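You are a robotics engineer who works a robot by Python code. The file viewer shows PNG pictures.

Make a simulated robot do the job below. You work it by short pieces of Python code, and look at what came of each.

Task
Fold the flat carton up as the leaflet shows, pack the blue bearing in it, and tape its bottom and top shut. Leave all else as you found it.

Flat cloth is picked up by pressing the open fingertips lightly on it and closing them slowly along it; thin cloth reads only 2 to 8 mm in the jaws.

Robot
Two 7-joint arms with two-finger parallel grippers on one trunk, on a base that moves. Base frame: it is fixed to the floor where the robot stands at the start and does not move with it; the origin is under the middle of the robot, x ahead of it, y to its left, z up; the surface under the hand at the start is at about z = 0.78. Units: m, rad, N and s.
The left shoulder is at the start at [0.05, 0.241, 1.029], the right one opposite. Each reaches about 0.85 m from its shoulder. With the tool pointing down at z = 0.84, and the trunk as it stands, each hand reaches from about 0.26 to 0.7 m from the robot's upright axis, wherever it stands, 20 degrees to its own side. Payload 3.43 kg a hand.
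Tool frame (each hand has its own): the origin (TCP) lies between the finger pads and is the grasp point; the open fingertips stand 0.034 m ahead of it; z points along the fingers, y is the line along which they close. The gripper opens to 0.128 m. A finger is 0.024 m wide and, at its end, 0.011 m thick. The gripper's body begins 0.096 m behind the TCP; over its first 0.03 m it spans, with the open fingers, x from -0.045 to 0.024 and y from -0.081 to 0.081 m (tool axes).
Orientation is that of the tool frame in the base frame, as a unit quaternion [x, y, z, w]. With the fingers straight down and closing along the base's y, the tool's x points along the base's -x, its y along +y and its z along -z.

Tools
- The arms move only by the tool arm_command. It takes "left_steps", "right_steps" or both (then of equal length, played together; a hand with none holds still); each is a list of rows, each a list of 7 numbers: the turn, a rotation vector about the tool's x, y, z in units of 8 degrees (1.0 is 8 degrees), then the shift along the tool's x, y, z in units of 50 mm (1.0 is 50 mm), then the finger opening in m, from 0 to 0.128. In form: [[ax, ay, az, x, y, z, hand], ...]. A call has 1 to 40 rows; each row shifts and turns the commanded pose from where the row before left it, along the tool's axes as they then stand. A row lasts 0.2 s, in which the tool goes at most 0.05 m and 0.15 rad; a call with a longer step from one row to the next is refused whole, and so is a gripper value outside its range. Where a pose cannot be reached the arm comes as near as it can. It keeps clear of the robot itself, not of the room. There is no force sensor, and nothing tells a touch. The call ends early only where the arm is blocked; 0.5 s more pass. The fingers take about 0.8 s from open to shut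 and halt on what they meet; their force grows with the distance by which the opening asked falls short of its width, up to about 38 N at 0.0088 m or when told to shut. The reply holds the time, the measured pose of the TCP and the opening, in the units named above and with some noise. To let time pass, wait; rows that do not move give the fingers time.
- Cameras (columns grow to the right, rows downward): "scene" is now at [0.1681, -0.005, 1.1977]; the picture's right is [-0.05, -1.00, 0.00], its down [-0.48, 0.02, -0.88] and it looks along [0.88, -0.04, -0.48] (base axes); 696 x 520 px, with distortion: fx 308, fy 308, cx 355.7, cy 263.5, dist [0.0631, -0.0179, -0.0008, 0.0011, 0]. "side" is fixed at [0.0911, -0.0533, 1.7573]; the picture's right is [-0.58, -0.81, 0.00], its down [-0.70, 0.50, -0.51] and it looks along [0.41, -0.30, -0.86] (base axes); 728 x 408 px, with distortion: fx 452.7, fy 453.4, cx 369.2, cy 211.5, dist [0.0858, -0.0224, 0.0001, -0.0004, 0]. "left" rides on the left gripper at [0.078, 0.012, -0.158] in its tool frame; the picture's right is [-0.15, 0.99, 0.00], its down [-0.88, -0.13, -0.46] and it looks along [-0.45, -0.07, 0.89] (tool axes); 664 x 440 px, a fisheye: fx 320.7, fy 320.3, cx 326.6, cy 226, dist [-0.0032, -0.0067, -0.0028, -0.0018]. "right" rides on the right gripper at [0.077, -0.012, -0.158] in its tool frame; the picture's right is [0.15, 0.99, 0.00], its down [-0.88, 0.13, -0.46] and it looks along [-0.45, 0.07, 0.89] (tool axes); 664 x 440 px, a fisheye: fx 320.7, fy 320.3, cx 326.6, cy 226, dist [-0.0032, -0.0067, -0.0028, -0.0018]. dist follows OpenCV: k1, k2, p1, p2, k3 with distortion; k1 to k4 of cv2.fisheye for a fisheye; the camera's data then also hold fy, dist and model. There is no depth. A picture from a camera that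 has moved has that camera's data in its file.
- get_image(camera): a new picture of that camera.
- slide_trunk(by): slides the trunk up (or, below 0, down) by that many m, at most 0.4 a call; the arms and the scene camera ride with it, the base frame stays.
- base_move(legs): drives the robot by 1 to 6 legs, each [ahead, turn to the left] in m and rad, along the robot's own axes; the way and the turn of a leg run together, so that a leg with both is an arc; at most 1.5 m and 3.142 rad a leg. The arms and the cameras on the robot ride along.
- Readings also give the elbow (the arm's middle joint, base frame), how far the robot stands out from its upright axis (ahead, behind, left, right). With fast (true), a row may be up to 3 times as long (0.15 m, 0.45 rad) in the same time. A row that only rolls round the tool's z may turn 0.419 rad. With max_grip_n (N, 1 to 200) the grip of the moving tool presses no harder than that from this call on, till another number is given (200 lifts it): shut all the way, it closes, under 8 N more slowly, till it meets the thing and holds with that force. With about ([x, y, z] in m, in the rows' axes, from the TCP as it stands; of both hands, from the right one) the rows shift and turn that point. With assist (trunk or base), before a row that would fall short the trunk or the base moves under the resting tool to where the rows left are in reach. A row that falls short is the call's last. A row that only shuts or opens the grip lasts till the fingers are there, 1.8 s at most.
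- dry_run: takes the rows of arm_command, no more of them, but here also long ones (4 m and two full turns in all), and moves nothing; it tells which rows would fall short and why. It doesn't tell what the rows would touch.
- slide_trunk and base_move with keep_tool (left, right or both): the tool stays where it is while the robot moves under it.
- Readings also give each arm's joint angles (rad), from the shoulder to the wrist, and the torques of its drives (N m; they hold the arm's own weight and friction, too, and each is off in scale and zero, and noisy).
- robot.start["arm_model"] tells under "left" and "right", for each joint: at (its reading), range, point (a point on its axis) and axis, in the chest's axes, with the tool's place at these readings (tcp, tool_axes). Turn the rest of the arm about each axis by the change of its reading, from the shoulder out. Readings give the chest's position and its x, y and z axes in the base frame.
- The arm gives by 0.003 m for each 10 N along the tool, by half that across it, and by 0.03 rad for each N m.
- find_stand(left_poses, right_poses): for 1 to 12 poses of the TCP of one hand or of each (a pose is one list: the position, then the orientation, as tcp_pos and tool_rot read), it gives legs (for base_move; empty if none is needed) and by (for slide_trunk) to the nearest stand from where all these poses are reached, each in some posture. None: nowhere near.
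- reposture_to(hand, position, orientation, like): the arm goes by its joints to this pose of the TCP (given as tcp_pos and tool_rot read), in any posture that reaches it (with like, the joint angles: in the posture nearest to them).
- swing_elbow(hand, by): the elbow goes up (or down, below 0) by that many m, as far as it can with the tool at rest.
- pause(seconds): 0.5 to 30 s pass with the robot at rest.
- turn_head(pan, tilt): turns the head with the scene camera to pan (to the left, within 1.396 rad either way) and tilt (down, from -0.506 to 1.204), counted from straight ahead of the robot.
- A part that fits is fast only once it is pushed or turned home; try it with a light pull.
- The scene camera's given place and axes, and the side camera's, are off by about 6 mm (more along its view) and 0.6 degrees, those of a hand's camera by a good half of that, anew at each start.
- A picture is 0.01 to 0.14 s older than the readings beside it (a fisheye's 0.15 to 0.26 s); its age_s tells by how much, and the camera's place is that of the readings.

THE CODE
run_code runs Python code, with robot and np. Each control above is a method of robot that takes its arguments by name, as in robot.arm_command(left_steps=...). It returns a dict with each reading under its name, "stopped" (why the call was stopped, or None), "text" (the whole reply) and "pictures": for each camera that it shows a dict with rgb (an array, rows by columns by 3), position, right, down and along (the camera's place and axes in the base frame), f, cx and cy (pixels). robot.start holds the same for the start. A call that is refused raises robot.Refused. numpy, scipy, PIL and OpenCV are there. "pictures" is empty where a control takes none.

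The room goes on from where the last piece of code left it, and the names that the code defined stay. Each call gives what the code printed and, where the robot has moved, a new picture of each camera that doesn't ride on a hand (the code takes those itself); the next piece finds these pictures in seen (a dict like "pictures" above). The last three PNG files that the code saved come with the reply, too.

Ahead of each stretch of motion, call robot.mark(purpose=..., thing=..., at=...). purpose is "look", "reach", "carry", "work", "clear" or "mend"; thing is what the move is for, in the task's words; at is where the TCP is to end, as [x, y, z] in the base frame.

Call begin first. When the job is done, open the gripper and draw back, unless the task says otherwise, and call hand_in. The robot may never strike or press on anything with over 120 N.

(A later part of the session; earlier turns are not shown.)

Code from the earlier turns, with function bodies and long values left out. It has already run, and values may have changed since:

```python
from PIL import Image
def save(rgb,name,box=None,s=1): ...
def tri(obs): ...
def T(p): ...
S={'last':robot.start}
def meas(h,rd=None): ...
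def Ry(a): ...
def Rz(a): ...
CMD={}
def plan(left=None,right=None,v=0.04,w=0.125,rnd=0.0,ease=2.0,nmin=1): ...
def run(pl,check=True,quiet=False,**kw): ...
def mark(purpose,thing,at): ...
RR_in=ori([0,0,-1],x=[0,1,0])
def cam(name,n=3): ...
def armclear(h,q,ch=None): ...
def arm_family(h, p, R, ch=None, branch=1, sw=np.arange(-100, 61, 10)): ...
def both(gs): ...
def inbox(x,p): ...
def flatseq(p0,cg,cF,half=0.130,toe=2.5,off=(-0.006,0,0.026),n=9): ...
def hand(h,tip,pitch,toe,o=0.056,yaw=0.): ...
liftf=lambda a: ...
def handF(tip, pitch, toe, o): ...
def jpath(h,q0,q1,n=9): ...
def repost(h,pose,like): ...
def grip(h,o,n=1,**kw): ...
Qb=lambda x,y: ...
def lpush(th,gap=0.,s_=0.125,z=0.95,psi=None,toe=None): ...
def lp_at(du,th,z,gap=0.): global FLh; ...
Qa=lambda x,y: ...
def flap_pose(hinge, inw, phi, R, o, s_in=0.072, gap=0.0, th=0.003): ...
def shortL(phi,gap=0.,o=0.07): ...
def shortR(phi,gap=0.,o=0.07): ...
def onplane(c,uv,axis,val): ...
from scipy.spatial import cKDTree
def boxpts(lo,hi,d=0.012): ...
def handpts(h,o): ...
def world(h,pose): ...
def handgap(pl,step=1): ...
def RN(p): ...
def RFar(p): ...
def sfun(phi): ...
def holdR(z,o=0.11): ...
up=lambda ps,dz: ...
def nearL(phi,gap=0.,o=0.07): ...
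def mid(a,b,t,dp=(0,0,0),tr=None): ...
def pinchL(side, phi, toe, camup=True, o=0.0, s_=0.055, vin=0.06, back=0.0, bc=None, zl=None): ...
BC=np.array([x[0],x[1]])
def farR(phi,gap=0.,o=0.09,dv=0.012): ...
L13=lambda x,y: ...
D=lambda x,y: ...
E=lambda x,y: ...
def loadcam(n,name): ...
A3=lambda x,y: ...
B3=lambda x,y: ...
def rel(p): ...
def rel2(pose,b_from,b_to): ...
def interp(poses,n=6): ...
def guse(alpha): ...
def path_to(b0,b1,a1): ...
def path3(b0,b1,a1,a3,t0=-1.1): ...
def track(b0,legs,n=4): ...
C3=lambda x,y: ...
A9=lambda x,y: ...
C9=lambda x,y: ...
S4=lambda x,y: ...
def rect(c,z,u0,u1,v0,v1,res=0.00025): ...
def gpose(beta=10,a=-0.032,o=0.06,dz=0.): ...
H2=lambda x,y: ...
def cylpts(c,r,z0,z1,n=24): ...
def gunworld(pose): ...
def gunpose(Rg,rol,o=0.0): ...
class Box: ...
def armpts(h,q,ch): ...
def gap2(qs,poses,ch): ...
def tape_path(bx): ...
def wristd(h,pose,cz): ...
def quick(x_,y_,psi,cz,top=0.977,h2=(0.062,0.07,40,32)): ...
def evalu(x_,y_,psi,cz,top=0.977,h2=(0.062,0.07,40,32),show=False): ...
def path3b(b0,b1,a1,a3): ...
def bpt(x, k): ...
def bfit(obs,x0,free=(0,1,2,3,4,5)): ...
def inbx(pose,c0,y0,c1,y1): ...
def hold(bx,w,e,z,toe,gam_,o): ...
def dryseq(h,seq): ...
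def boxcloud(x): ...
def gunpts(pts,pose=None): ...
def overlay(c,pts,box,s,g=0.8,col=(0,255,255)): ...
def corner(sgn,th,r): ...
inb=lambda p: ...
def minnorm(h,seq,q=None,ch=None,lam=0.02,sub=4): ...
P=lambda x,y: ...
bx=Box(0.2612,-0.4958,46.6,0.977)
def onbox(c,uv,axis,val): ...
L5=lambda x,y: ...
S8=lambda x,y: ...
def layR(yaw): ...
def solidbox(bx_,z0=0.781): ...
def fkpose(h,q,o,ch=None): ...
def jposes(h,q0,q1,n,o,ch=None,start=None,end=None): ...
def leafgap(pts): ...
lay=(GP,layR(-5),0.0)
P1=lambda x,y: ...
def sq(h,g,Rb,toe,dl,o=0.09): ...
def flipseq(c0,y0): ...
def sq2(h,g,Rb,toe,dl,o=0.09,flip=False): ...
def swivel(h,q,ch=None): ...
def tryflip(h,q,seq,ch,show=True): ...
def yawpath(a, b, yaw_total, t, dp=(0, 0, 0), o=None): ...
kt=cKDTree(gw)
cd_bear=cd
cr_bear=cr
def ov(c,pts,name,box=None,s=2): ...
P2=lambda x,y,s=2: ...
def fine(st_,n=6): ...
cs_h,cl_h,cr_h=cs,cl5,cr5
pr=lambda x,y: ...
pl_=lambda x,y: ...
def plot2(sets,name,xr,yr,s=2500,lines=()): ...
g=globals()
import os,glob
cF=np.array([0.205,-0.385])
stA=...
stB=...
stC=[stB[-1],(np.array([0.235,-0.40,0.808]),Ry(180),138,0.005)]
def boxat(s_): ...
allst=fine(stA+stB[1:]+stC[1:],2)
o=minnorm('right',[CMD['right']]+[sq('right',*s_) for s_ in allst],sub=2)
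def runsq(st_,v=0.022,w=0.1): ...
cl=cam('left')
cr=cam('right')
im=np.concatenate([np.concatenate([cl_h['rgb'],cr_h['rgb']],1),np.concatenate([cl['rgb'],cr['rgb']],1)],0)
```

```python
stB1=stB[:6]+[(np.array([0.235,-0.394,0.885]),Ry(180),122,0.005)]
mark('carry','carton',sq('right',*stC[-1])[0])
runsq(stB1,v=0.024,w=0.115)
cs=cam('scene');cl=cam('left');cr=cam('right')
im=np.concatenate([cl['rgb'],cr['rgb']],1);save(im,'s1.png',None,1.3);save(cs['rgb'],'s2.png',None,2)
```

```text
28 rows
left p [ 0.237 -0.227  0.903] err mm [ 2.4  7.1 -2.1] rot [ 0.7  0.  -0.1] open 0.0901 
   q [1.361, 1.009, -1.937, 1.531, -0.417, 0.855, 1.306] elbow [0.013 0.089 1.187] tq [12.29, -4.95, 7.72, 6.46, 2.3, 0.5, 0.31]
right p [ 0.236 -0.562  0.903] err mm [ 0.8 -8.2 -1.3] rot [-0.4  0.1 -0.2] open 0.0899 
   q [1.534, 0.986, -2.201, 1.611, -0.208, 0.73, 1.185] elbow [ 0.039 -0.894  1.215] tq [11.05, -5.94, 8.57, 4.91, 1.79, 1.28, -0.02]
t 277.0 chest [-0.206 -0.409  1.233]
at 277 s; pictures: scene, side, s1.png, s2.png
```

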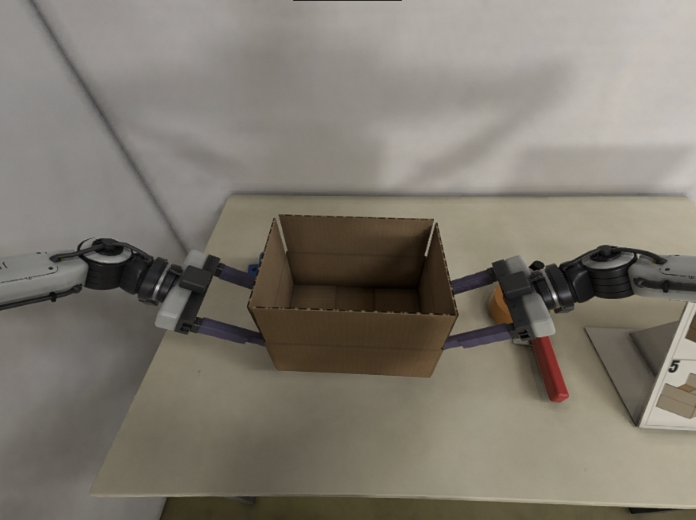

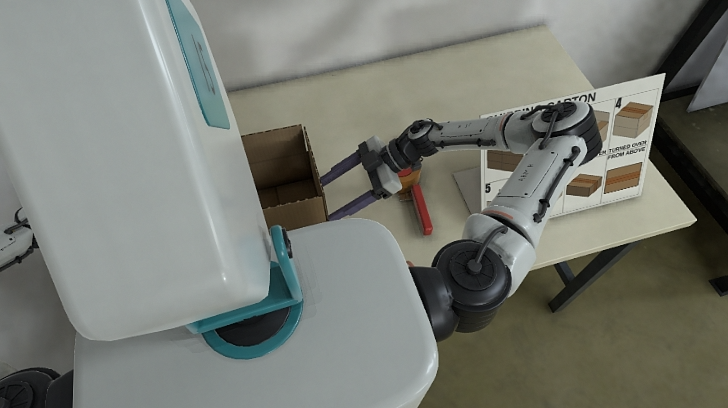

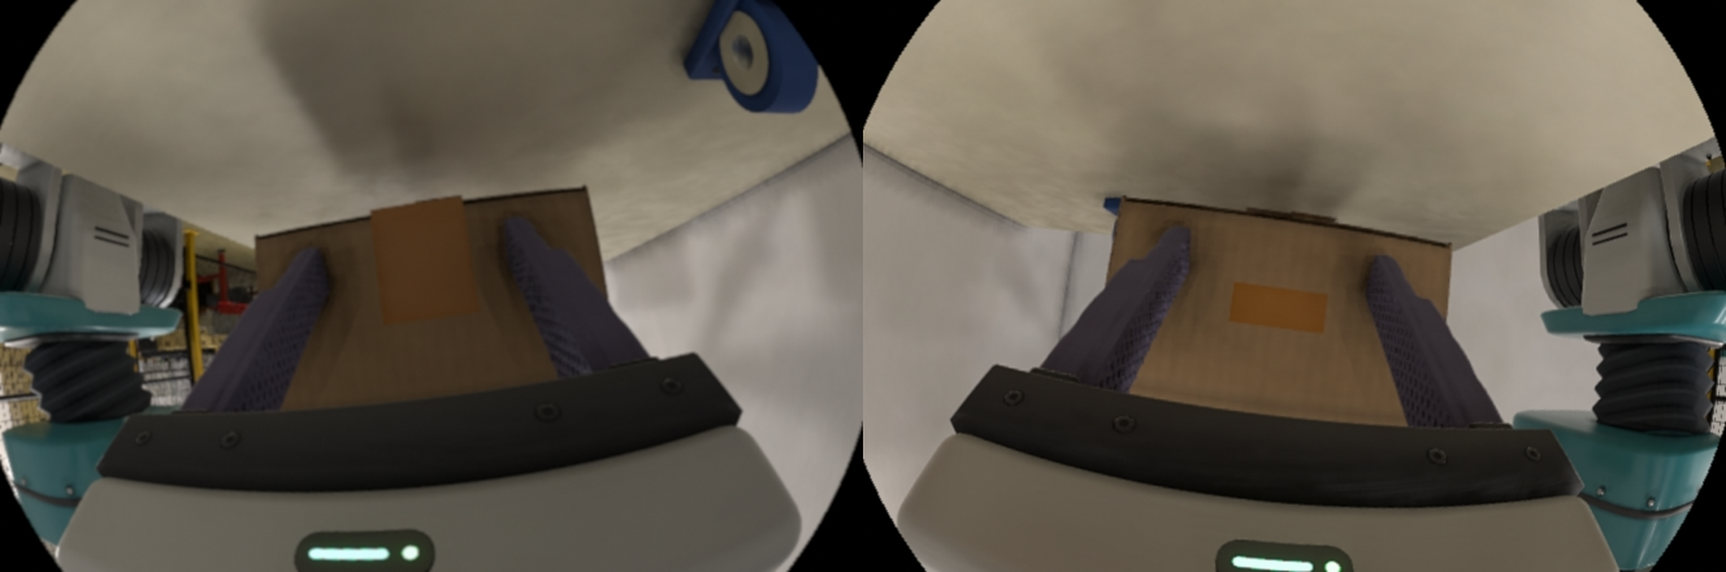

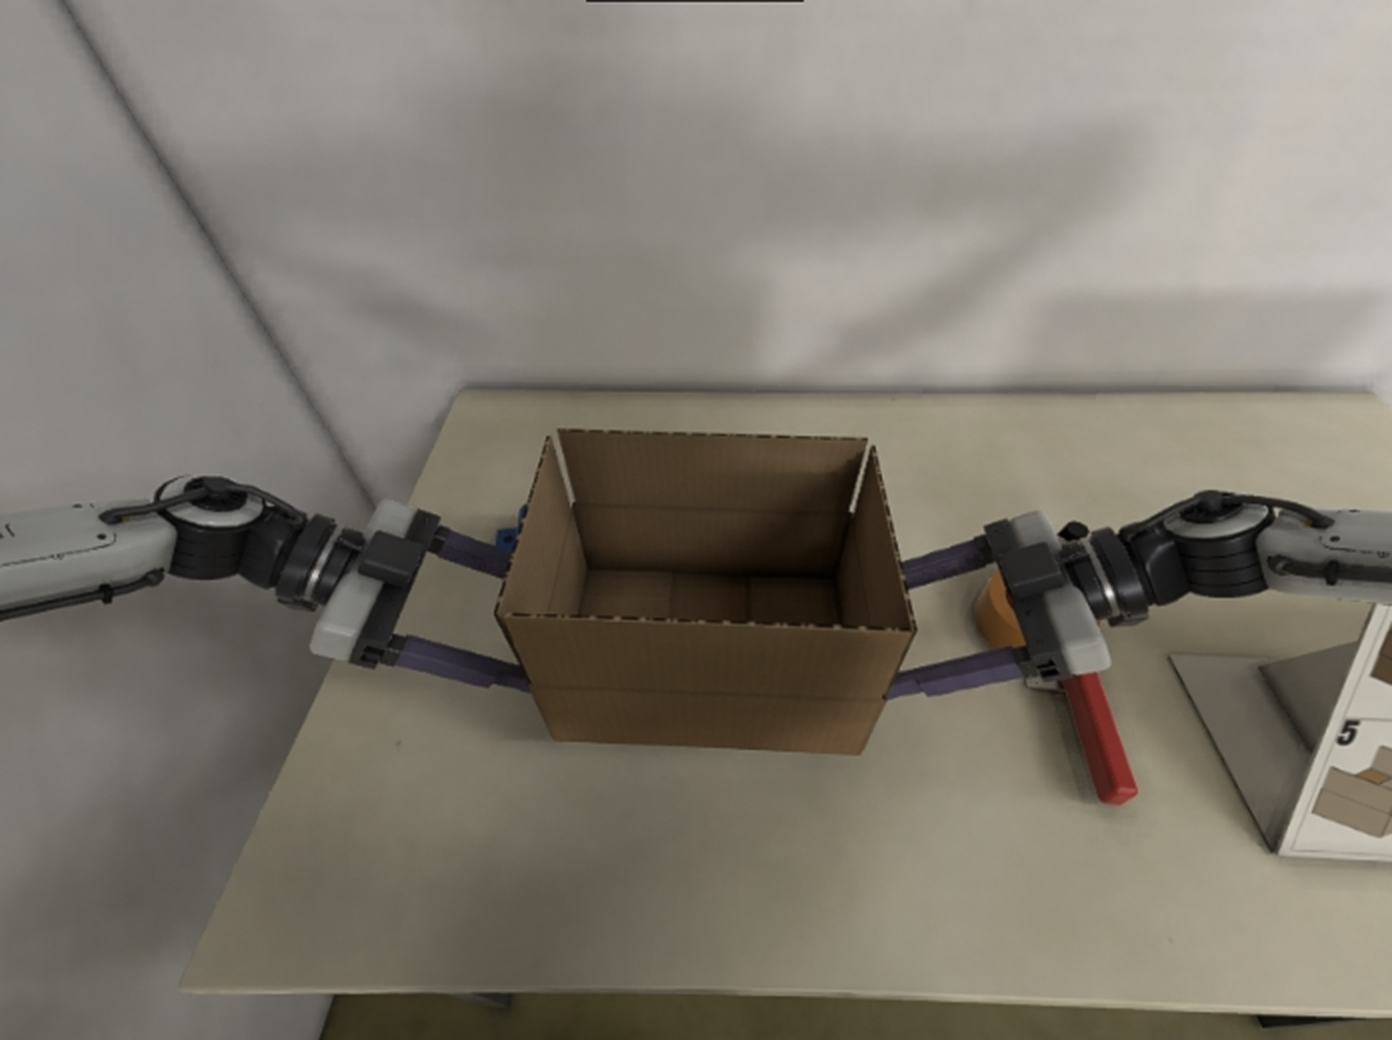

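```python
P13=lambda x,y:P2(x,y,1.3)
vc=(meas('left')[0][1]+meas('right')[0][1])/2;print(vc)
print([onplane(cl,P13(*x),1,vc+0.131) for x in[(256,236),(585,186),(372,209),(461,196),(386,323)]])
print([onplane(cr,P13(*x),1,vc-0.131) for x in[(261,197),(590,244),(372,283),(367,320)]])
obs=[(cs,('f',1,1),P2(558,430)),(cs,('f',-1,1),P2(867,438)),(cs,('f',1,-1),P2(502,615)),(cs,('f',-1,-1),P2(910,631)),(cs,('l',1,-1),P2(553,741)),(cs,('l',-1,-1),P2(862,754)),(cl,('l',1,-1),P13(256,236)),(cl,('l',1,1),P13(585,186)),(cr,('l',-1,1),P13(261,197)),(cr,('l',-1,-1),P13(590,244))]
XU=bfit(obs,[0.235,-0.394,-1.5,1.5,0,0,0.965],free=(0,1,2,3,4,5,6))
```

```text
-0.3945487556878932
[array([ 0.153, -0.264,  0.859]), array([ 0.335, -0.264,  0.858]), array([ 0.221, -0.264,  0.856]), array([ 0.268, -0.264,  0.856]), array([ 0.221, -0.264,  0.916])]
[array([ 0.324, -0.526,  0.857]), array([ 0.141, -0.526,  0.858]), array([ 0.257, -0.526,  0.896]), array([ 0.257, -0.526,  0.915])]
box [ 0.238 -0.395 -2.116  2.457 -0.833  2.46   0.963] res [ 0.3 -0.8 -1.   1.2  2.9 -0.6 -0.2  1.5  1.4 -1.3 -0.4  1.2 -1.9 -1.  -0.4  0.3 -1.4  1.2 -0.3  0. ]
at 277 s; pictures: none, as the robot has not moved
```

```python
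Rf=Rz(1.0)@Ry(180)
stC=[stB1[-1],(np.array([0.255,-0.398,0.85]),Rz(0.6)@Ry(180),134,0.005),(np.array([0.268,-0.40,0.822]),Rf,141,0.005),(np.array([0.27,-0.40,0.8095]),Rf,142,0.005)]
allst=fine(stC,2)
for h in('left','right'):
    seq=[sq(h,*s_) for s_ in allst];print(h,dryseq(h,seq)[:300])
    print(' table',np.round([world(h,p)[:,2].min()-0.781 for p in seq],3))
    o=minnorm(h,[CMD[h]]+seq,sub=2);print(o[-1],swivel(h,o[-1][0]))
print('gun',np.round([kt.query(world('right',sq('right',*s_)))[0].min() for s_ in allst],3))
# bearing measurement from stored pictures
save(cd_bear['rgb'],'s1.png',(135,160,215,220),12);save(cr_bear['rgb'],'s2.png',(555,120,635,200),10)
```

```text
left every row is in reach
 table [0.08  0.064 0.051 0.038 0.032 0.026]
(array([ 1.505,  0.764, -2.167,  1.477, -0.685,  0.648,  1.648]), np.float64(5.302368394518713e-13)) 27.49879149692
right every row is in reach
 table [0.08  0.064 0.051 0.038 0.032 0.026]
(array([ 1.642,  0.684, -2.409,  1.485, -0.372,  0.572,  1.445]), np.float64(3.3209835261264393e-13)) 38.99922151717391
gun [0.055 0.061 0.06  0.059 0.054 0.05 ]
at 277 s; pictures: scene, side, s1.png, s2.png
```

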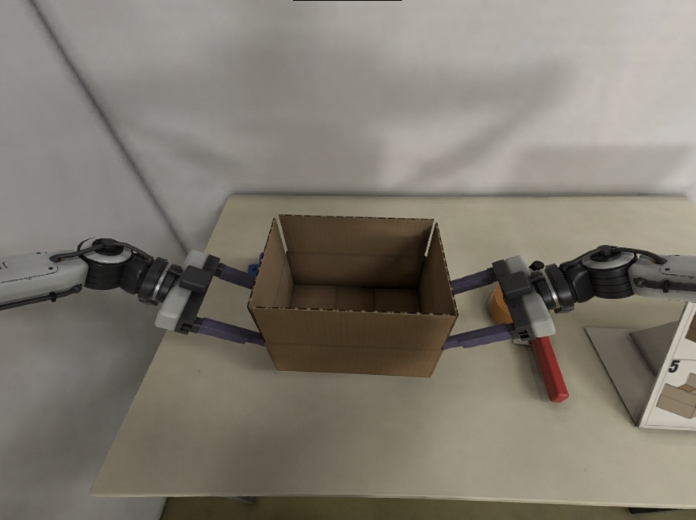

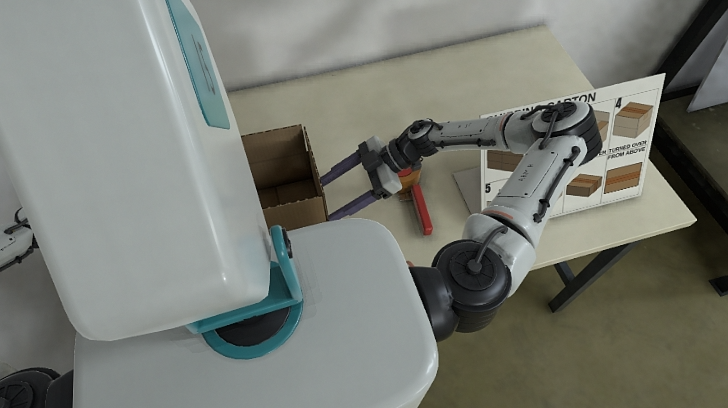

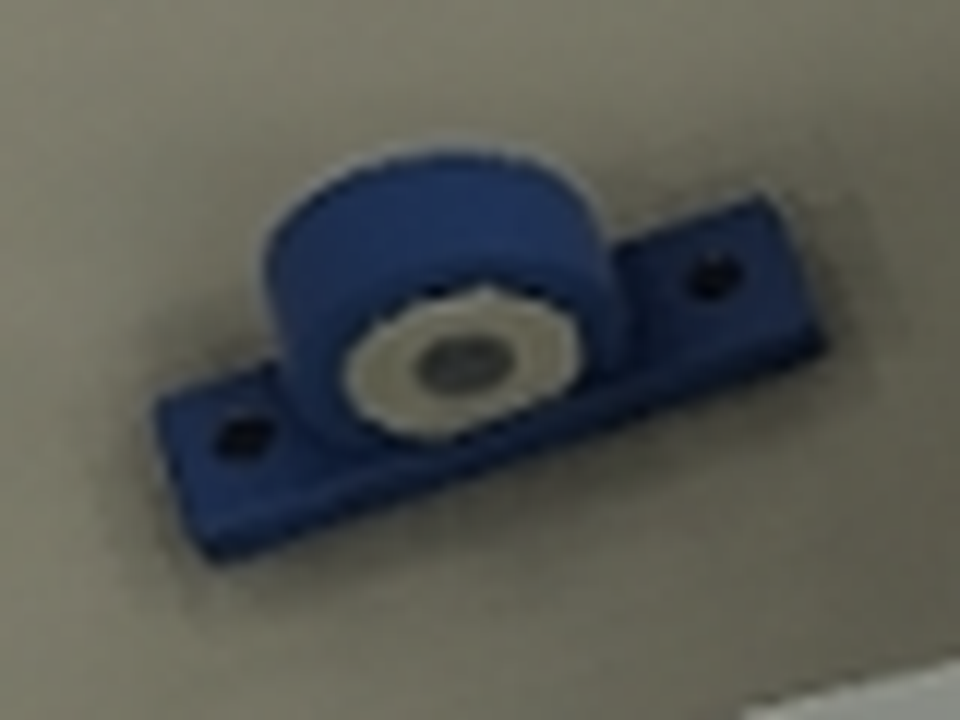

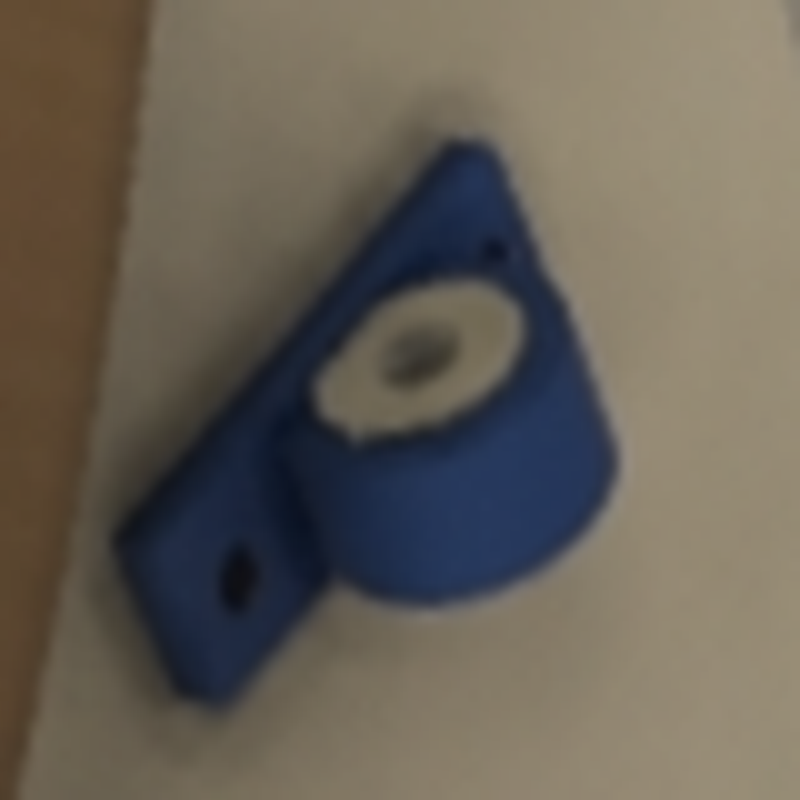

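```python
mark('carry','carton',sq('right',*stC[-1])[0])
f1=fine(stC,4);W={h:[sq(h,*s_) for s_ in f1] for h in('left','right')}
pl=plan(left=W['left'],right=W['right'],v=[0.022]*8+[0.008]*4,w=0.1);run(pl)
cs=cam('scene');cl=cam('left');cr=cam('right')
im=np.concatenate([cl['rgb'],cr['rgb']],1);save(im,'s1.png',None,1.3);save(cs['rgb'],'s2.png',None,2)
pa=lambda x,y:np.array([135+(x+.5)/12-.5,160+(y+.5)/12-.5]);pb=lambda x,y:np.array([555+(x+.5)/10-.5,120+(y+.5)/10-.5])
```

```text
left p [ 0.269 -0.238  0.841] err mm [ 2.1  6.3 -0.1] rot [ 1.1 -0.   0. ] open 0.0901 
   q [1.517, 0.766, -2.176, 1.471, -0.698, 0.656, 1.658] elbow [0.07  0.041 1.206] tq [12.63, -5.9, 9.47, 5.47, 2.35, -0.34, 0.15]
right p [ 0.274 -0.564  0.838] err mm [ 1.2 -8.6 -2.9] rot [-0.7  0.  -0.2] open 0.0899 
   q [1.534, 0.777, -2.21, 1.482, -0.66, 0.642, 1.628] elbow [ 0.086 -0.849  1.209] tq [12.29, -6.81, 9.86, 3.93, 2.34, -0.38, 0.07]
t 278.9 chest [-0.207 -0.408  1.232]
at 279 s; pictures: scene, side, s1.png, s2.png
```

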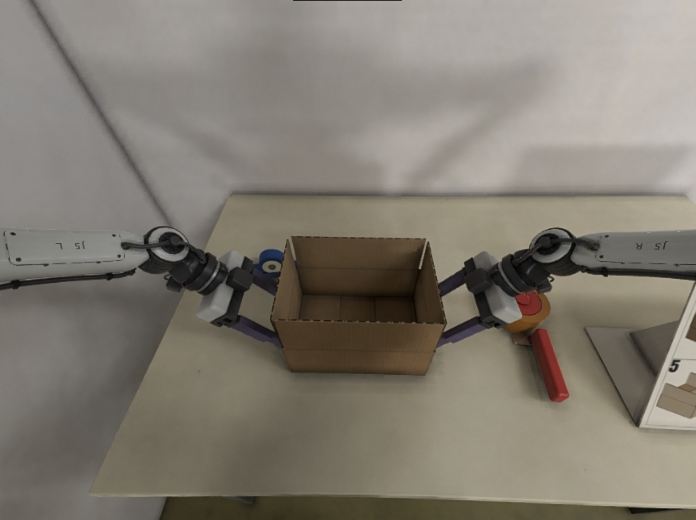

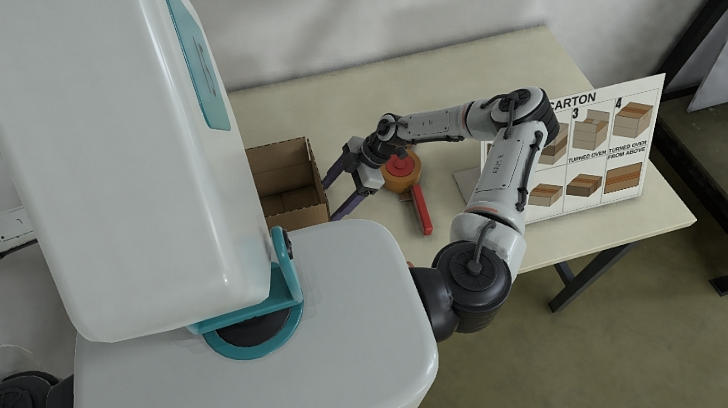

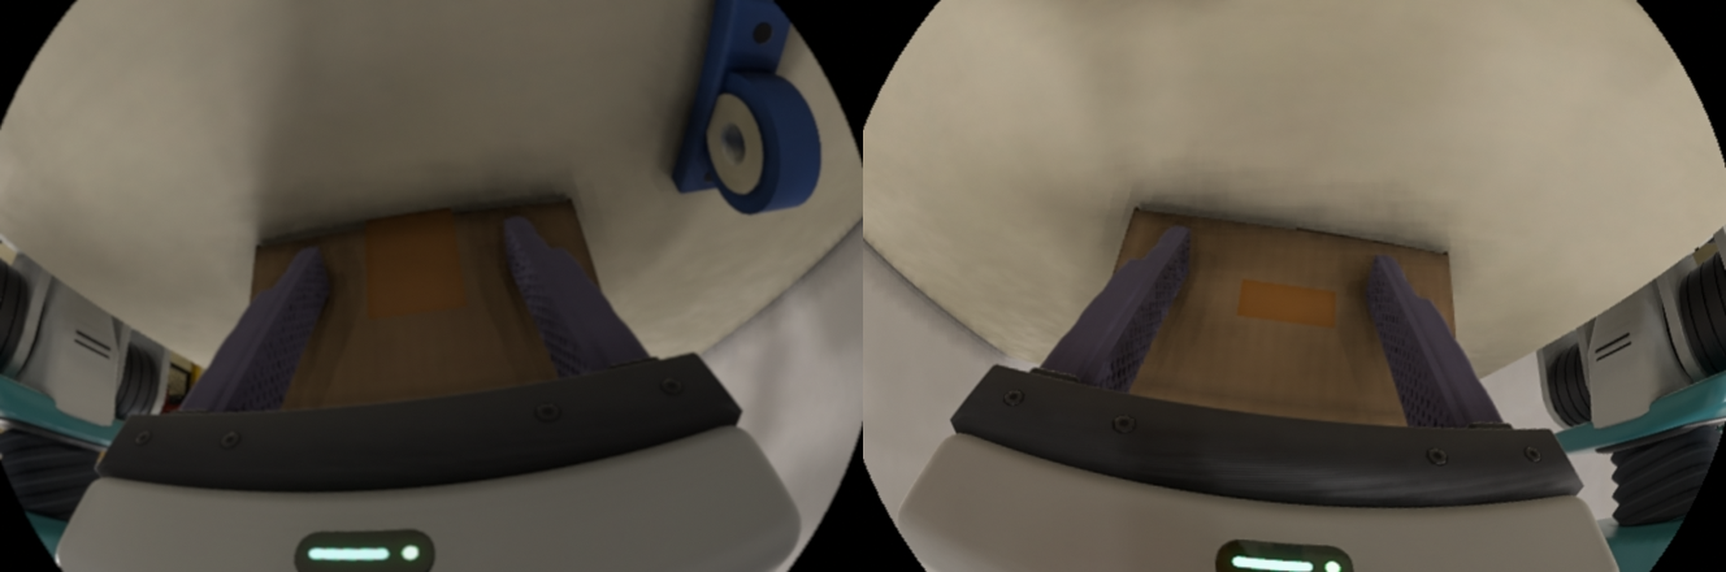

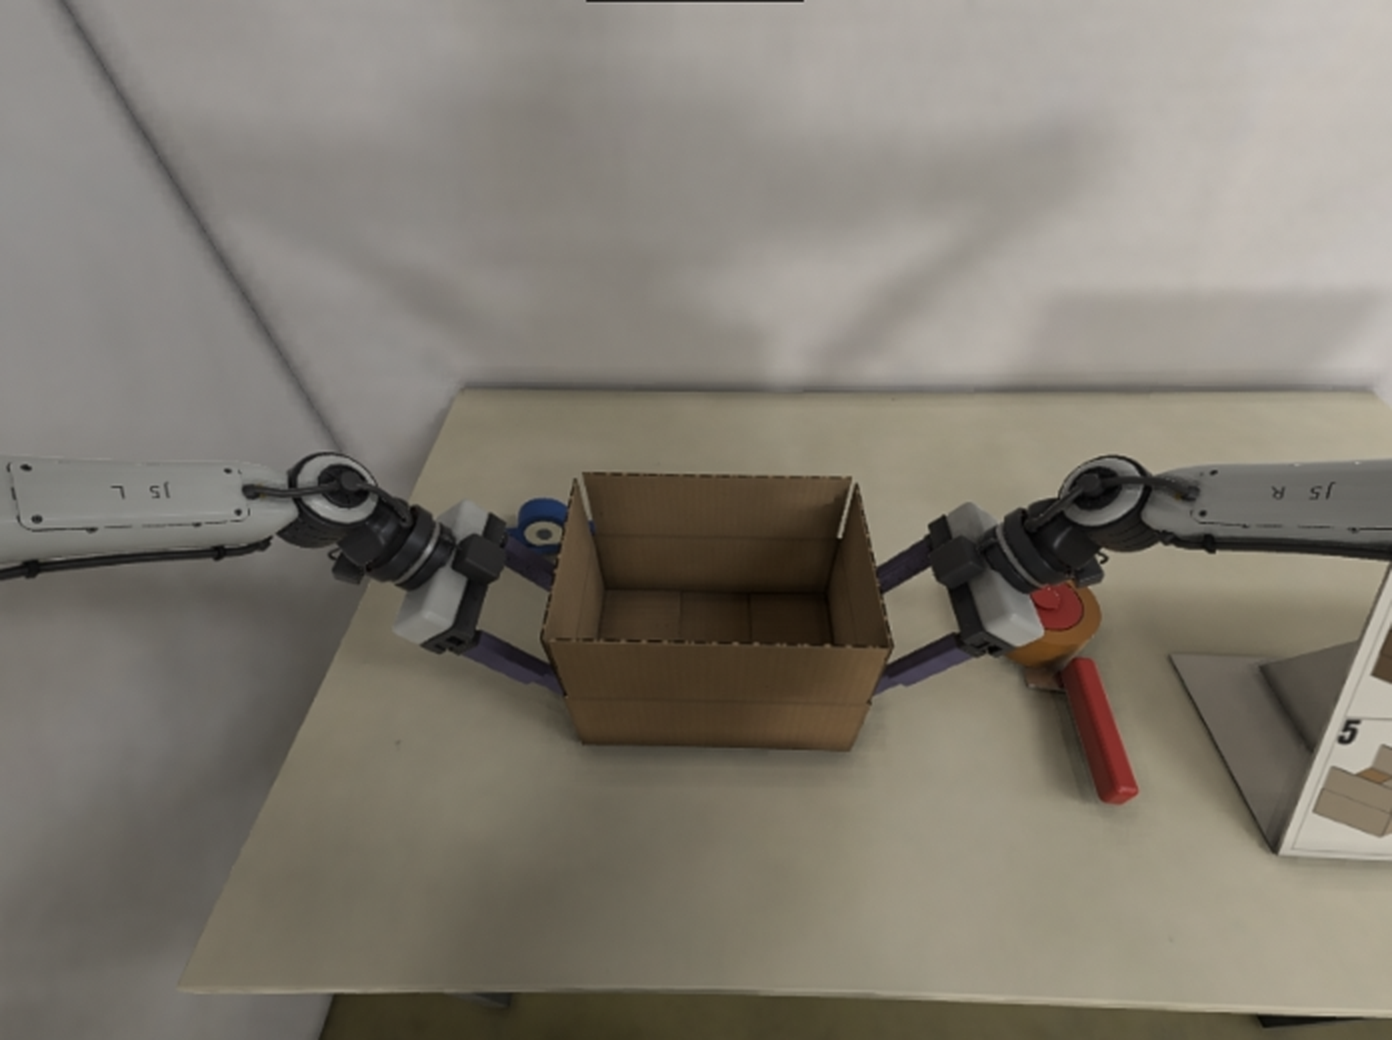

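```python
def TRI(obs): p,r=tri([(c,uv[0],uv[1]) for c,uv in obs]);return T(p),r
face=TRI([(cd_bear,pa(465,366)),(cr_bear,pb(420,356)),(cl,P13(734,143)),(cs,P2(544,534))]);print('face',face)
hl=TRI([(cd_bear,pa(244,434)),(cr_bear,pb(494,250)),(cl,P13(762,32))]);hr=TRI([(cd_bear,pa(716,277)),(cr_bear,pb(238,578)),(cl,P13(707,177))]);print(hl,hr)
bc_=(hl[0]+hr[0])/2;d=hl[0]-hr[0];byaw=np.rad2deg(np.arctan2(-d[0],d[1]));print(bc_,byaw,np.linalg.norm(d))
print([onplane(cd_bear,pa(*x),2,bc_[2]) for x in[(152,400),(765,193),(822,320),(200,535)]])
print('ring top',[onplane(cl,P13(*x),0,face[0][0]) for x in[(777,145),(762,145),(748,213),(735,195)]])
obs=[(cs,('f',1,1),P2(583,473)),(cs,('f',-1,1),P2(853,478)),(cs,('f',1,-1),P2(546,639)),(cs,('f',-1,-1),P2(889,647)),(cs,('l',1,-1),P2(582,743)),(cs,('l',-1,-1),P2(851,750)),(cl,('l',1,-1),P13(257,245)),(cl,('l',1,1),P13(571,199)),(cr,('l',-1,1),P13(271,208)),(cr,('l',-1,-1),P13(586,253))]
XU=bfit(obs,[0.27,-0.40,-1.5,1.5,0,0,0.889],free=(0,1,2,3,4,5,6))
print([onplane(cl,P13(*x),1,XU[1]+0.131) for x in[(257,245),(571,199)]],[onplane(cr,P13(*x),1,XU[1]-0.131) for x in[(271,208),(586,253)]])
```

```text
face (array([ 0.418, -0.191,  0.813]), [0.0025, 0.0018, 0.0014, 0.001])
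(array([ 0.425, -0.142,  0.795]), [0.0013, 0.0004, 0.001]) (array([ 0.439, -0.238,  0.795]), [0.0014, 0.002, 0.0009])
[ 0.432 -0.19   0.795] 8.527746398469574 0.09726162578741386
[array([ 0.438, -0.125,  0.795]), array([ 0.457, -0.249,  0.795]), array([ 0.421, -0.257,  0.795]), array([ 0.401, -0.133,  0.795])]
ring top [array([ 0.418, -0.17 ,  0.834]), array([ 0.418, -0.177,  0.828]), array([ 0.418, -0.205,  0.842]), array([ 0.418, -0.207,  0.83 ])]
box [ 0.269 -0.401 -0.831  1.982 -1.381  3.114  0.886] res [ 0.4 -0.3 -1.9  0.6  2.5 -0.4 -1.7  1.   0.4 -1.  -0.9  0.4 -0.6  0.8 -0.1  0.6  0.3  0.1 -1.  -0.6]
[array([ 0.181, -0.27 ,  0.783]), array([ 0.364, -0.27 ,  0.78 ])] [array([ 0.359, -0.532,  0.783]), array([ 0.174, -0.532,  0.781])]
at 279 s; pictures: none, as the robot has not moved
```

```python
BC=np.array([0.269,-0.401]);ZL=0.8875;ZH=0.884
BG=np.array([0.431,-0.191,0.838])
RbG=Rz(8.5)@RR_in
def fam(h,ps,sw=(30,15,0,-15,-30),br=1):
    return [(int(s_),[float(x) for x in np.round(q[[2,3,4,5,6]],2)]) for s_,q,e,m in arm_family(h,ps[0],ps[1],None,br,np.array(sw))]
for nm,ps in(('grasp',(BG,RbG)),('grasp up',(BG+[-0.03,-0.02,0.21],RbG)),('place camfar',(np.r_[BC,0.846],RFar(0))),('place camnear',(np.r_[BC,0.846],RN(0))),('above camfar',(np.r_[BC,1.05],RFar(0))),('shortL0',shortL(0)),('shortL130',shortL(130)),('nearL0',nearL(0)),('nearL90',nearL(90)),('pinchfar',pinchL(1,48,60,False,0,0.066,0.025))):
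    print(nm,np.round(ps[0],3),fam('left',ps,(30,0,-30)))
for nm,ps in(('shortR0',shortR(0)),('shortR130',shortR(130)),('holdR',holdR(ZL)),('farR0',farR(0)),('farR90',farR(90)),('lay',lay)):
    print(nm,np.round(ps[0],3),fam('right',ps,(30,0,-30)))
```

```text
grasp [ 0.431 -0.191  0.838] []
grasp up [ 0.401 -0.211  1.048] [(30, [-2.11, 0.9, -1.06, 1.43, 2.19]), (0, [-1.56, 0.9, -1.53, 1.65, 2.26]), (-30, [-1.02, 0.9, -2.01, 1.88, 2.21])]
place camfar [ 0.269 -0.401  0.846] [(30, [-2.16, 1.28, -1.33, 1.02, 1.16]), (0, [-1.72, 1.28, -1.75, 1.34, 1.17]), (-30, [-1.26, 1.28, -2.16, 1.63, 1.05])]
place camnear [ 0.269 -0.401  0.846] [(30, [-2.16, 1.28, -1.33, 1.02, -1.98]), (0, [-1.72, 1.28, -1.75, 1.34, -1.97]), (-30, [-1.26, 1.28, -2.16, 1.63, -2.09])]
above camfar [ 0.269 -0.401  1.05 ] [(30, [-1.97, 1.39, -1.09, 1.33, 1.12]), (0, [-1.52, 1.39, -1.5, 1.65, 1.21]), (-30, [-1.07, 1.39, -1.91, 1.99, 1.16])]
shortL0 [ 0.269 -0.251  0.986] [(30, [-2.24, 1.7, -1.04, 0.96, -0.81]), (0, [-1.58, 1.7, -1.44, 1.34, -0.67]), (-30, [-0.91, 1.7, -1.78, 1.73, -0.68])]
shortL130 [ 0.269 -0.315  0.891] [(30, [-2.2, 1.6, -1.21, 0.8, -0.65]), (0, [-1.64, 1.6, -1.61, 1.18, -0.58]), (-30, [-1.05, 1.6, -1.96, 1.55, -0.66])]
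nearL0 [ 0.16  -0.401  0.998] [(30, [-1.97, 1.96, -1.42, 1.15, -1.46]), (0, [-1.57, 1.96, -1.71, 1.59, -1.46]), (-30, [-1.17, 1.96, -2.02, 2.01, -1.59])]
nearL90 [ 0.221 -0.401  0.925] [(30, [-2.13, 1.96, -2.05, 1.15, -1.11]), (0, [-1.75, 1.96, -2.28, 1.52, -1.36]), (-30, [-1.35, 1.96, -2.6, 1.81, -1.7])]
pinchfar [ 0.311 -0.301  0.932] [(30, [-2.25, 1.62, 0.71, 0.47, 2.83]), (0, [-1.44, 1.62, -0.47, 0.42, -2.55]), (-30, [-0.7, 1.62, -1.23, 0.72, -2.08])]
shortR0 [ 0.269 -0.551  0.986] [(30, [-2.26, 1.75, -1.06, 0.94, 2.39]), (0, [-1.57, 1.75, -1.45, 1.33, 2.53]), (-30, [-0.89, 1.75, -1.79, 1.73, 2.51])]
shortR130 [ 0.269 -0.487  0.891] [(30, [-2.21, 1.63, -1.24, 0.79, 2.55]), (0, [-1.64, 1.63, -1.63, 1.17, 2.62]), (-30, [-1.04, 1.63, -1.97, 1.55, 2.53])]
holdR [ 0.309 -0.401  0.922] [(30, [-2.1, 1.19, -1.21, 1.16, 1.06]), (0, [-1.64, 1.19, -1.65, 1.45, 1.1]), (-30, [-1.17, 1.19, -2.09, 1.74, 1.01])]
farR0 [ 0.361 -0.389  1.   ] [(30, [-2.03, 1.34, -1.52, 1.11, 1.29]), (0, [-1.58, 1.34, -1.91, 1.44, 1.24]), (-30, [-1.13, 1.33, -2.33, 1.72, 1.07])]
farR90 [ 0.299 -0.389  0.924] [(30, [-2.09, 1.32, -1.33, 1.11, 1.21]), (0, [-1.64, 1.32, -1.74, 1.43, 1.23]), (-30, [-1.19, 1.32, -2.16, 1.73, 1.11])]
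lay [ 0.225 -0.762  0.824] [(30, [-2.41, 1.87, -1.9, 0.8, 1.02]), (0, [-1.16, 1.87, -2.09, 1.19, 0.82]), (-30, [-0.35, 1.87, -2.34, 1.53, 0.56])]
at 279 s; pictures: none, as the robot has not moved
```

```python
def openbox(x,ph_short=(0,0)):
    out=[]
    for w in(-1,1):
        for a,b in((('l'),('t')),(('h'),('f'))):
            for t in np.linspace(0,1,14): out.append(np.linspace(bpt(x,(a,1,w))*(1-t)+bpt(x,(b,1,w))*t,bpt(x,(a,-1,w))*(1-t)+bpt(x,(b,-1,w))*t,44))
    for e,ph in zip((1,-1),ph_short):
        for t in np.linspace(0,1,14): out.append(np.linspace(bpt(x,('l',e,1))*(1-t)+bpt(x,('t',e,1))*t,bpt(x,('l',e,-1))*(1-t)+bpt(x,('t',e,-1))*t,30))
        d=Rz(x[2])@np.array([0,-e*np.sin(np.deg2rad(ph)),np.cos(np.deg2rad(ph))])
        for t in np.linspace(0,0.088,12): out.append(np.linspace(bpt(x,('t',e,1)),bpt(x,('t',e,-1)),30)[1:-1]+d*t)
    return np.concatenate(out)
kb=cKDTree(openbox(XU))
PIT=8
RbG=Rz(8.5)@RFar(PIT);gB=(np.array([0.429,-0.1905,0.835]),RbG,0.092)
print(fam('left',gB,(30,0,-30)))
cL=CMD['left'];cR=CMD['right']
relL=sq('left',stC[-1][0]+[0,0,0.004],Rf,142,-0.015);relR=sq('right',stC[-1][0]+[0,0,0.004],Rf,142,-0.015)
preB=(gB[0]-gB[1][:,2]*0.065+[0.008,0.006,0],RbG,0.092)
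a1=mid(relL,preB,0.3,(-0.005,0.035,0.025),0.15);a2=mid(relL,preB,0.72,(0.005,0.04,0.02),0.6)
seqL=[relL,a1,a2,preB,gB]
print('L-box',np.round([kb.query(world('left',p))[0].min() for p in interp(seqL,3)],3))
bear=np.concatenate([boxpts([-0.0185,-0.064,0],[0.0185,0.064,0.014],0.006),np.array([[x,0.031*np.cos(a),0.0325+0.031*np.sin(a)] for x in(-0.015,0,0.015) for a in np.linspace(0,6.28,36)])])
bearW=bear@Rz(8.5).T+[0.432,-0.190,0.781];kB=cKDTree(bearW)
print('L-bearing',np.round([kB.query(world('left',p))[0].min() for p in interp(seqL,3)],3))
o=minnorm('left',[cL]+seqL,sub=4);print([ (np.round(q,2),round(e,4)) for q,e in o[3::4]])
print(dryseq('left',seqL)[:300])
sR0=shortR(0,0.02);seqR=[relR,mid(relR,sR0,0.3,(0,-0.012,0)),mid(relR,sR0,0.6,(0,-0.012,0)),mid(relR,sR0,0.9,(0,-0.004,0)),sR0]
print('R-box',np.round([kb.query(world('right',p))[0].min() for p in interp(seqR,2)],3))
o=minnorm('right',[cR]+seqR,sub=4);print([ (np.round(q,2),round(e,4)) for q,e in o[3::4]])
```

```text
[(30, [-2.13, 0.75, -1.27, 1.0, 0.61]), (0, [-1.59, 0.75, -1.76, 1.19, 0.62]), (-30, [-1.05, 0.75, -2.23, 1.37, 0.54])]
L-box [0.016 0.028 0.04  0.052 0.054 0.062 0.075 0.063 0.045 0.029 0.023 0.02  0.018]
L-bearing [0.086 0.073 0.065 0.051 0.033 0.028 0.032 0.031 0.034 0.035 0.021 0.015 0.005]
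[(array([ 1.51,  0.81, -2.16,  1.47, -0.68,  0.69,  1.62]), np.float64(0.0)), (array([ 1.6 ,  0.76, -2.13,  1.27, -0.72,  0.96,  1.44]), np.float64(0.0)), (array([ 1.62,  0.46, -2.12,  0.87, -0.93,  1.18,  0.92]), np.float64(0.0)), (array([ 1.65,  0.3 , -2.21,  0.9 , -1.19,  1.05,  0.65]), np.float64(0.0)), (array([ 1.5 ,  0.23, -2.21,  0.75, -1.19,  0.97,  0.6 ]), np.float64(0.0))]
every row is in reach
R-box [0.015 0.021 0.028 0.028 0.029 0.026 0.023 0.021 0.02 ]
[(array([ 1.53,  0.81, -2.19,  1.48, -0.65,  0.68,  1.6 ]), np.float64(0.0)), (array([ 1.76,  0.8 , -2.33,  1.61, -0.77,  0.69,  1.82]), np.float64(0.0)), (array([ 1.96,  0.74, -2.43,  1.7 , -0.85,  0.73,  2.02]), np.float64(0.0)), (array([ 2.12,  0.64, -2.47,  1.75, -0.87,  0.8 ,  2.19]), np.float64(0.0)), (array([ 2.16,  0.6 , -2.48,  1.75, -0.87,  0.83,  2.24]), np.float64(0.0))]
at 279 s; pictures: scene, side
```

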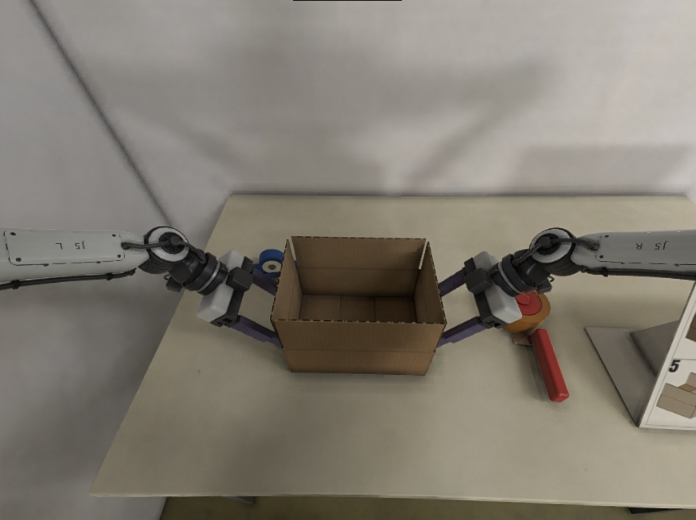

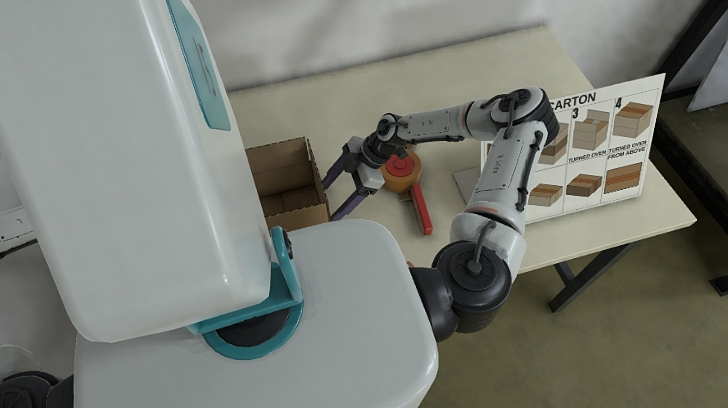

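```python
mark('reach','blue bearing',gB[0])
pl=plan(left=[relL,a1,a2,preB],right=[relR,mid(relR,sR0,0.3,(0,-0.012,0)),mid(relR,sR0,0.75,(0,-0.01,0)),sR0],v=[0.015,0.04,0.04,0.035],w=0.13,rnd=0.4)
print(len(pl['left']),min(kb.query(world('left',p))[0].min() for p in pl['left'][2:]))
run(pl)
cs=cam('scene');cl=cam('left')
ov(cl,[],None);im=overlay(cl,bearW,(130,60,530,360),3.2);Image.fromarray(im).save('s1.png');ov(cs,[bpt(XU,(k,e,w)) for k in'flt' for e in(1,-1) for w in(1,-1)],'s2.png',(180,150,520,420),4);
```

```text
16 0.02893257809688333
left p [ 0.43  -0.186  0.899] err mm [ 1.8 -0.1 -0.7] rot [0.  0.1 0. ] open 0.0919 
   q [1.646, 0.298, -2.187, 0.895, -1.208, 1.058, 0.649] elbow [ 0.141 -0.087  1.243] tq [16.84, 0.64, 3.75, -1.89, -0.04, -0.07, 0.11]
right p [ 0.27  -0.572  0.985] err mm [ 0.6 -1.  -0.6] rot [0.1 0.1 0.2] open 0.0708 
   q [1.99, 0.737, -2.199, 1.752, -1.112, 1.002, 2.363] elbow [ 0.076 -0.839  1.318] tq [12.65, -1.75, 6.54, -1.81, 0.2, -0.15, -0.04]
t 283.3 chest [-0.207 -0.408  1.232]
Traceback (most recent call last):
  File "code179", line 7, in <module>
    ov(cl,[],None);im=overlay(cl,bearW,(130,60,530,360),3.2);Image.fromarray(im).save('s1.png');ov(cs,[bpt(XU,(k,e,w)) for k in'flt' for e in(1,-1) for w in(1,-1)],'s2.png',(180,150,520,420),4);
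    ~~^^^^^^^^^^^^
  File "code162", line 10, in ov
    for uv in proj(c,np.array([B(p) for p in pts])):
              ~~~~^^^^^^^^^^^^^^^^^^^^^^^^^^^^^^^^^
  File "code2", line 14, in proj
    pts=np.atleast_2d(np.array(pts,float)); q=(pts-np.array(c['position']))@Rc(c)
                                               ~~~^~~~~~~~~~~~~~~~~~~~~~~~
ValueError: operands could not be broadcast together with shapes (1,0) (3,)
at 283 s; pictures: scene, side
```

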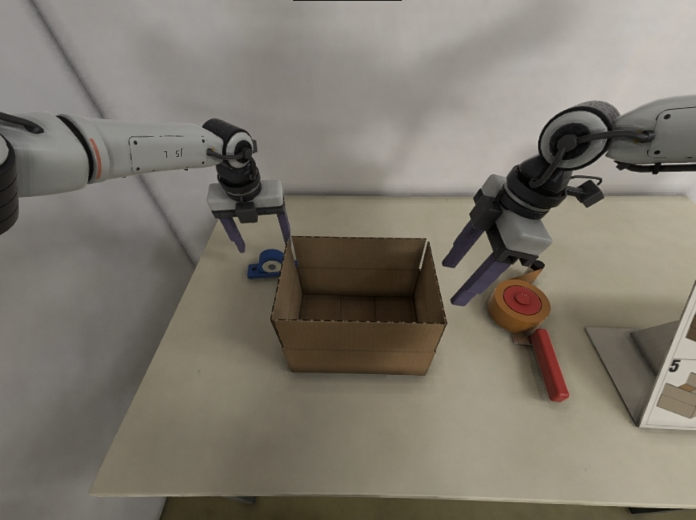

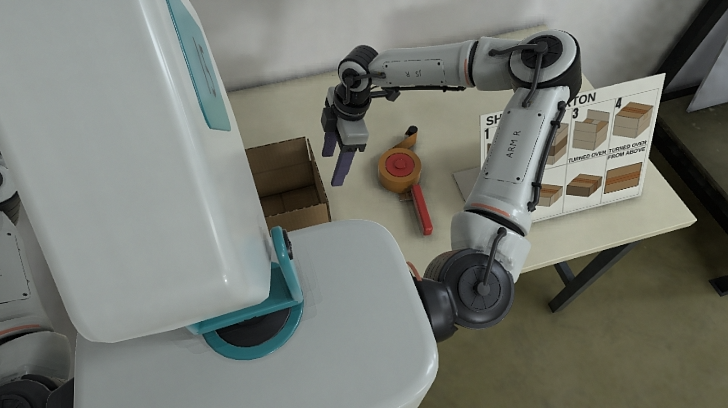

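```python
im=overlay(cl,bearW,(130,60,530,360),3.2);Image.fromarray(im).save('s1.png');ov(cs,[bpt(XU,(k,e,w)) for k in'flt' for e in(1,-1) for w in(1,-1)],'s2.png',(180,150,520,420),4);
```

```text
at 283 s; pictures: s1.png, s2.png
```

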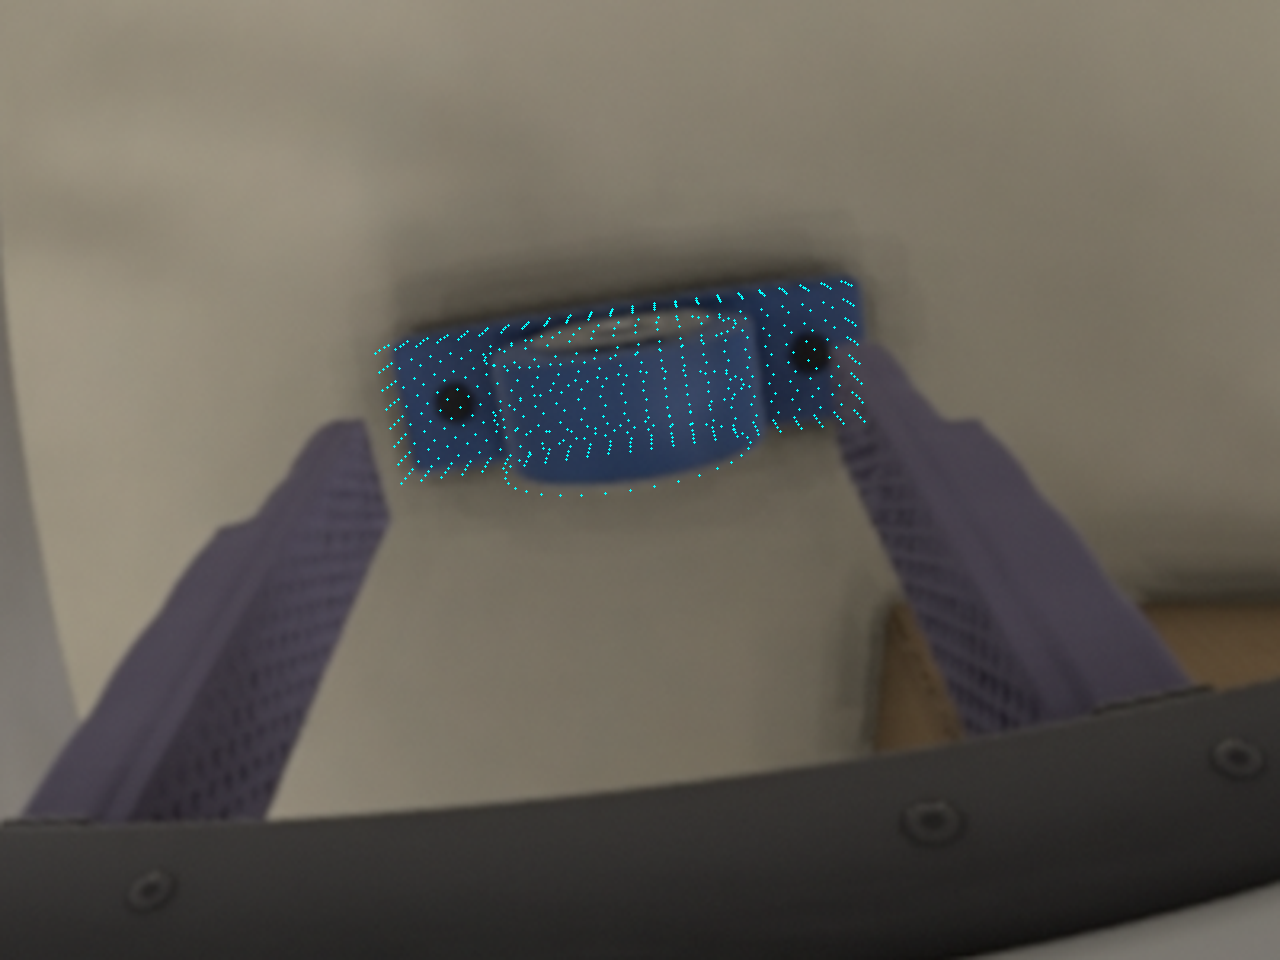

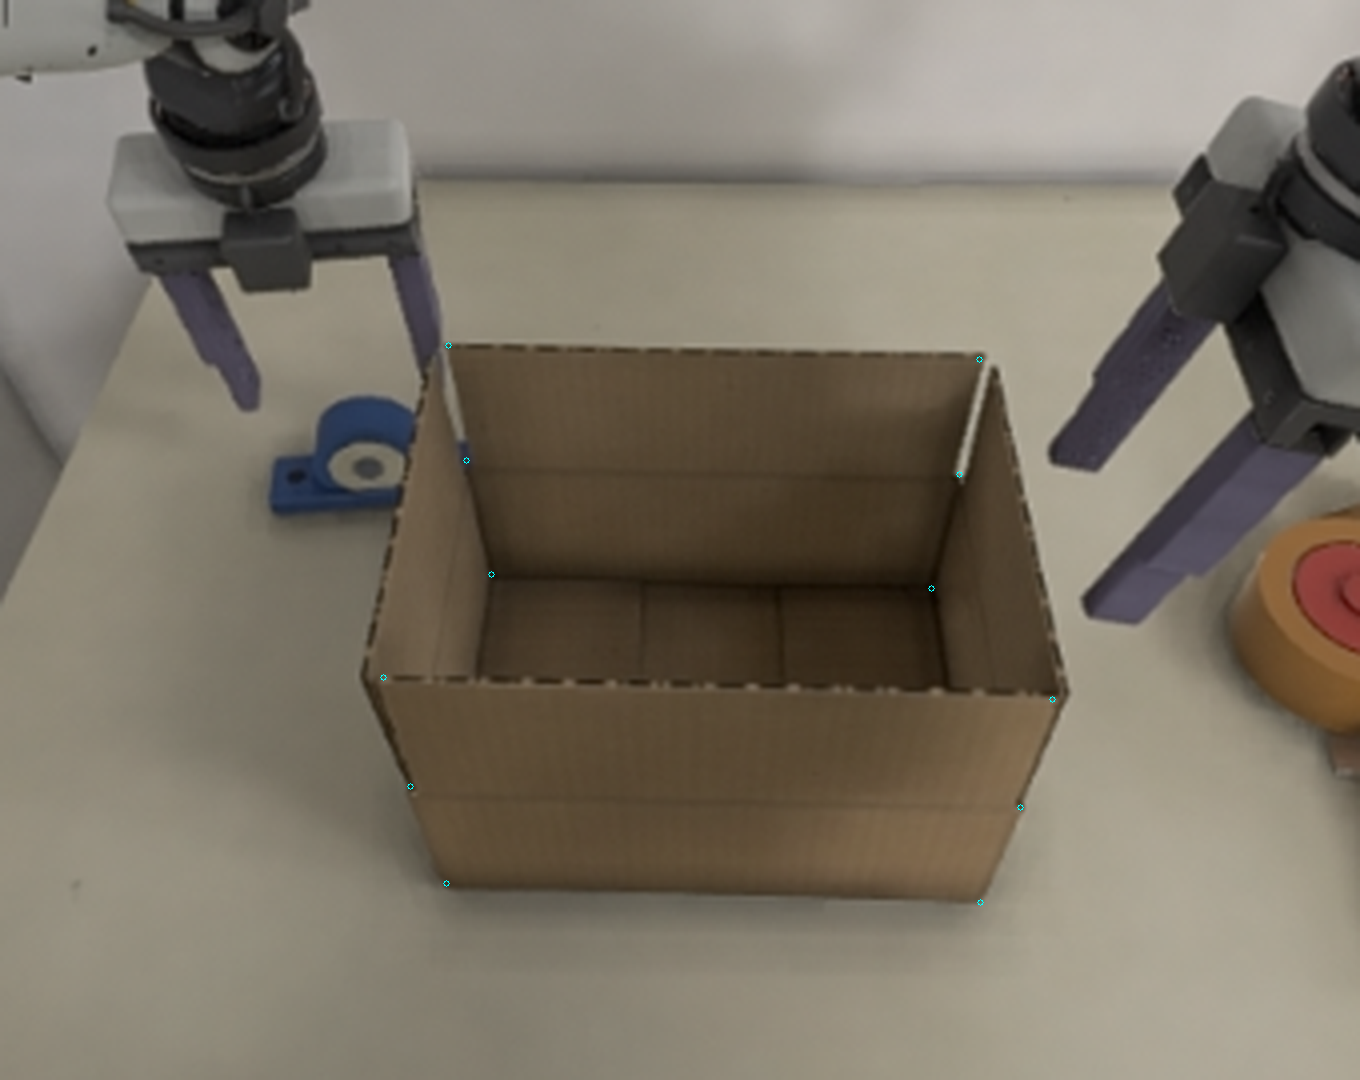

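```python
gB=(np.array([0.430,-0.192,0.835]),RbG,0.085)
mark('reach','blue bearing',gB[0])
run(plan(left=[gB],v=0.025),quiet=True)
grip('left',0.0)
cl=cam('left');save(cl['rgb'],'s1.png',None,1.5)
```

```text
left p [ 0.431 -0.193  0.833] err mm [ 0.9 -1.5 -1.6] rot [0.1 0.1 0.1] open 0.0635 
   q [1.491, 0.222, -2.18, 0.731, -1.22, 0.991, 0.604] elbow [ 0.141 -0.108  1.195] tq [17.36, -0.72, 3.59, -1.0, 0.14, -0.42, 0.15]
t 286.0 chest [-0.207 -0.408  1.232]
at 286 s; pictures: scene, side, s1.png
```

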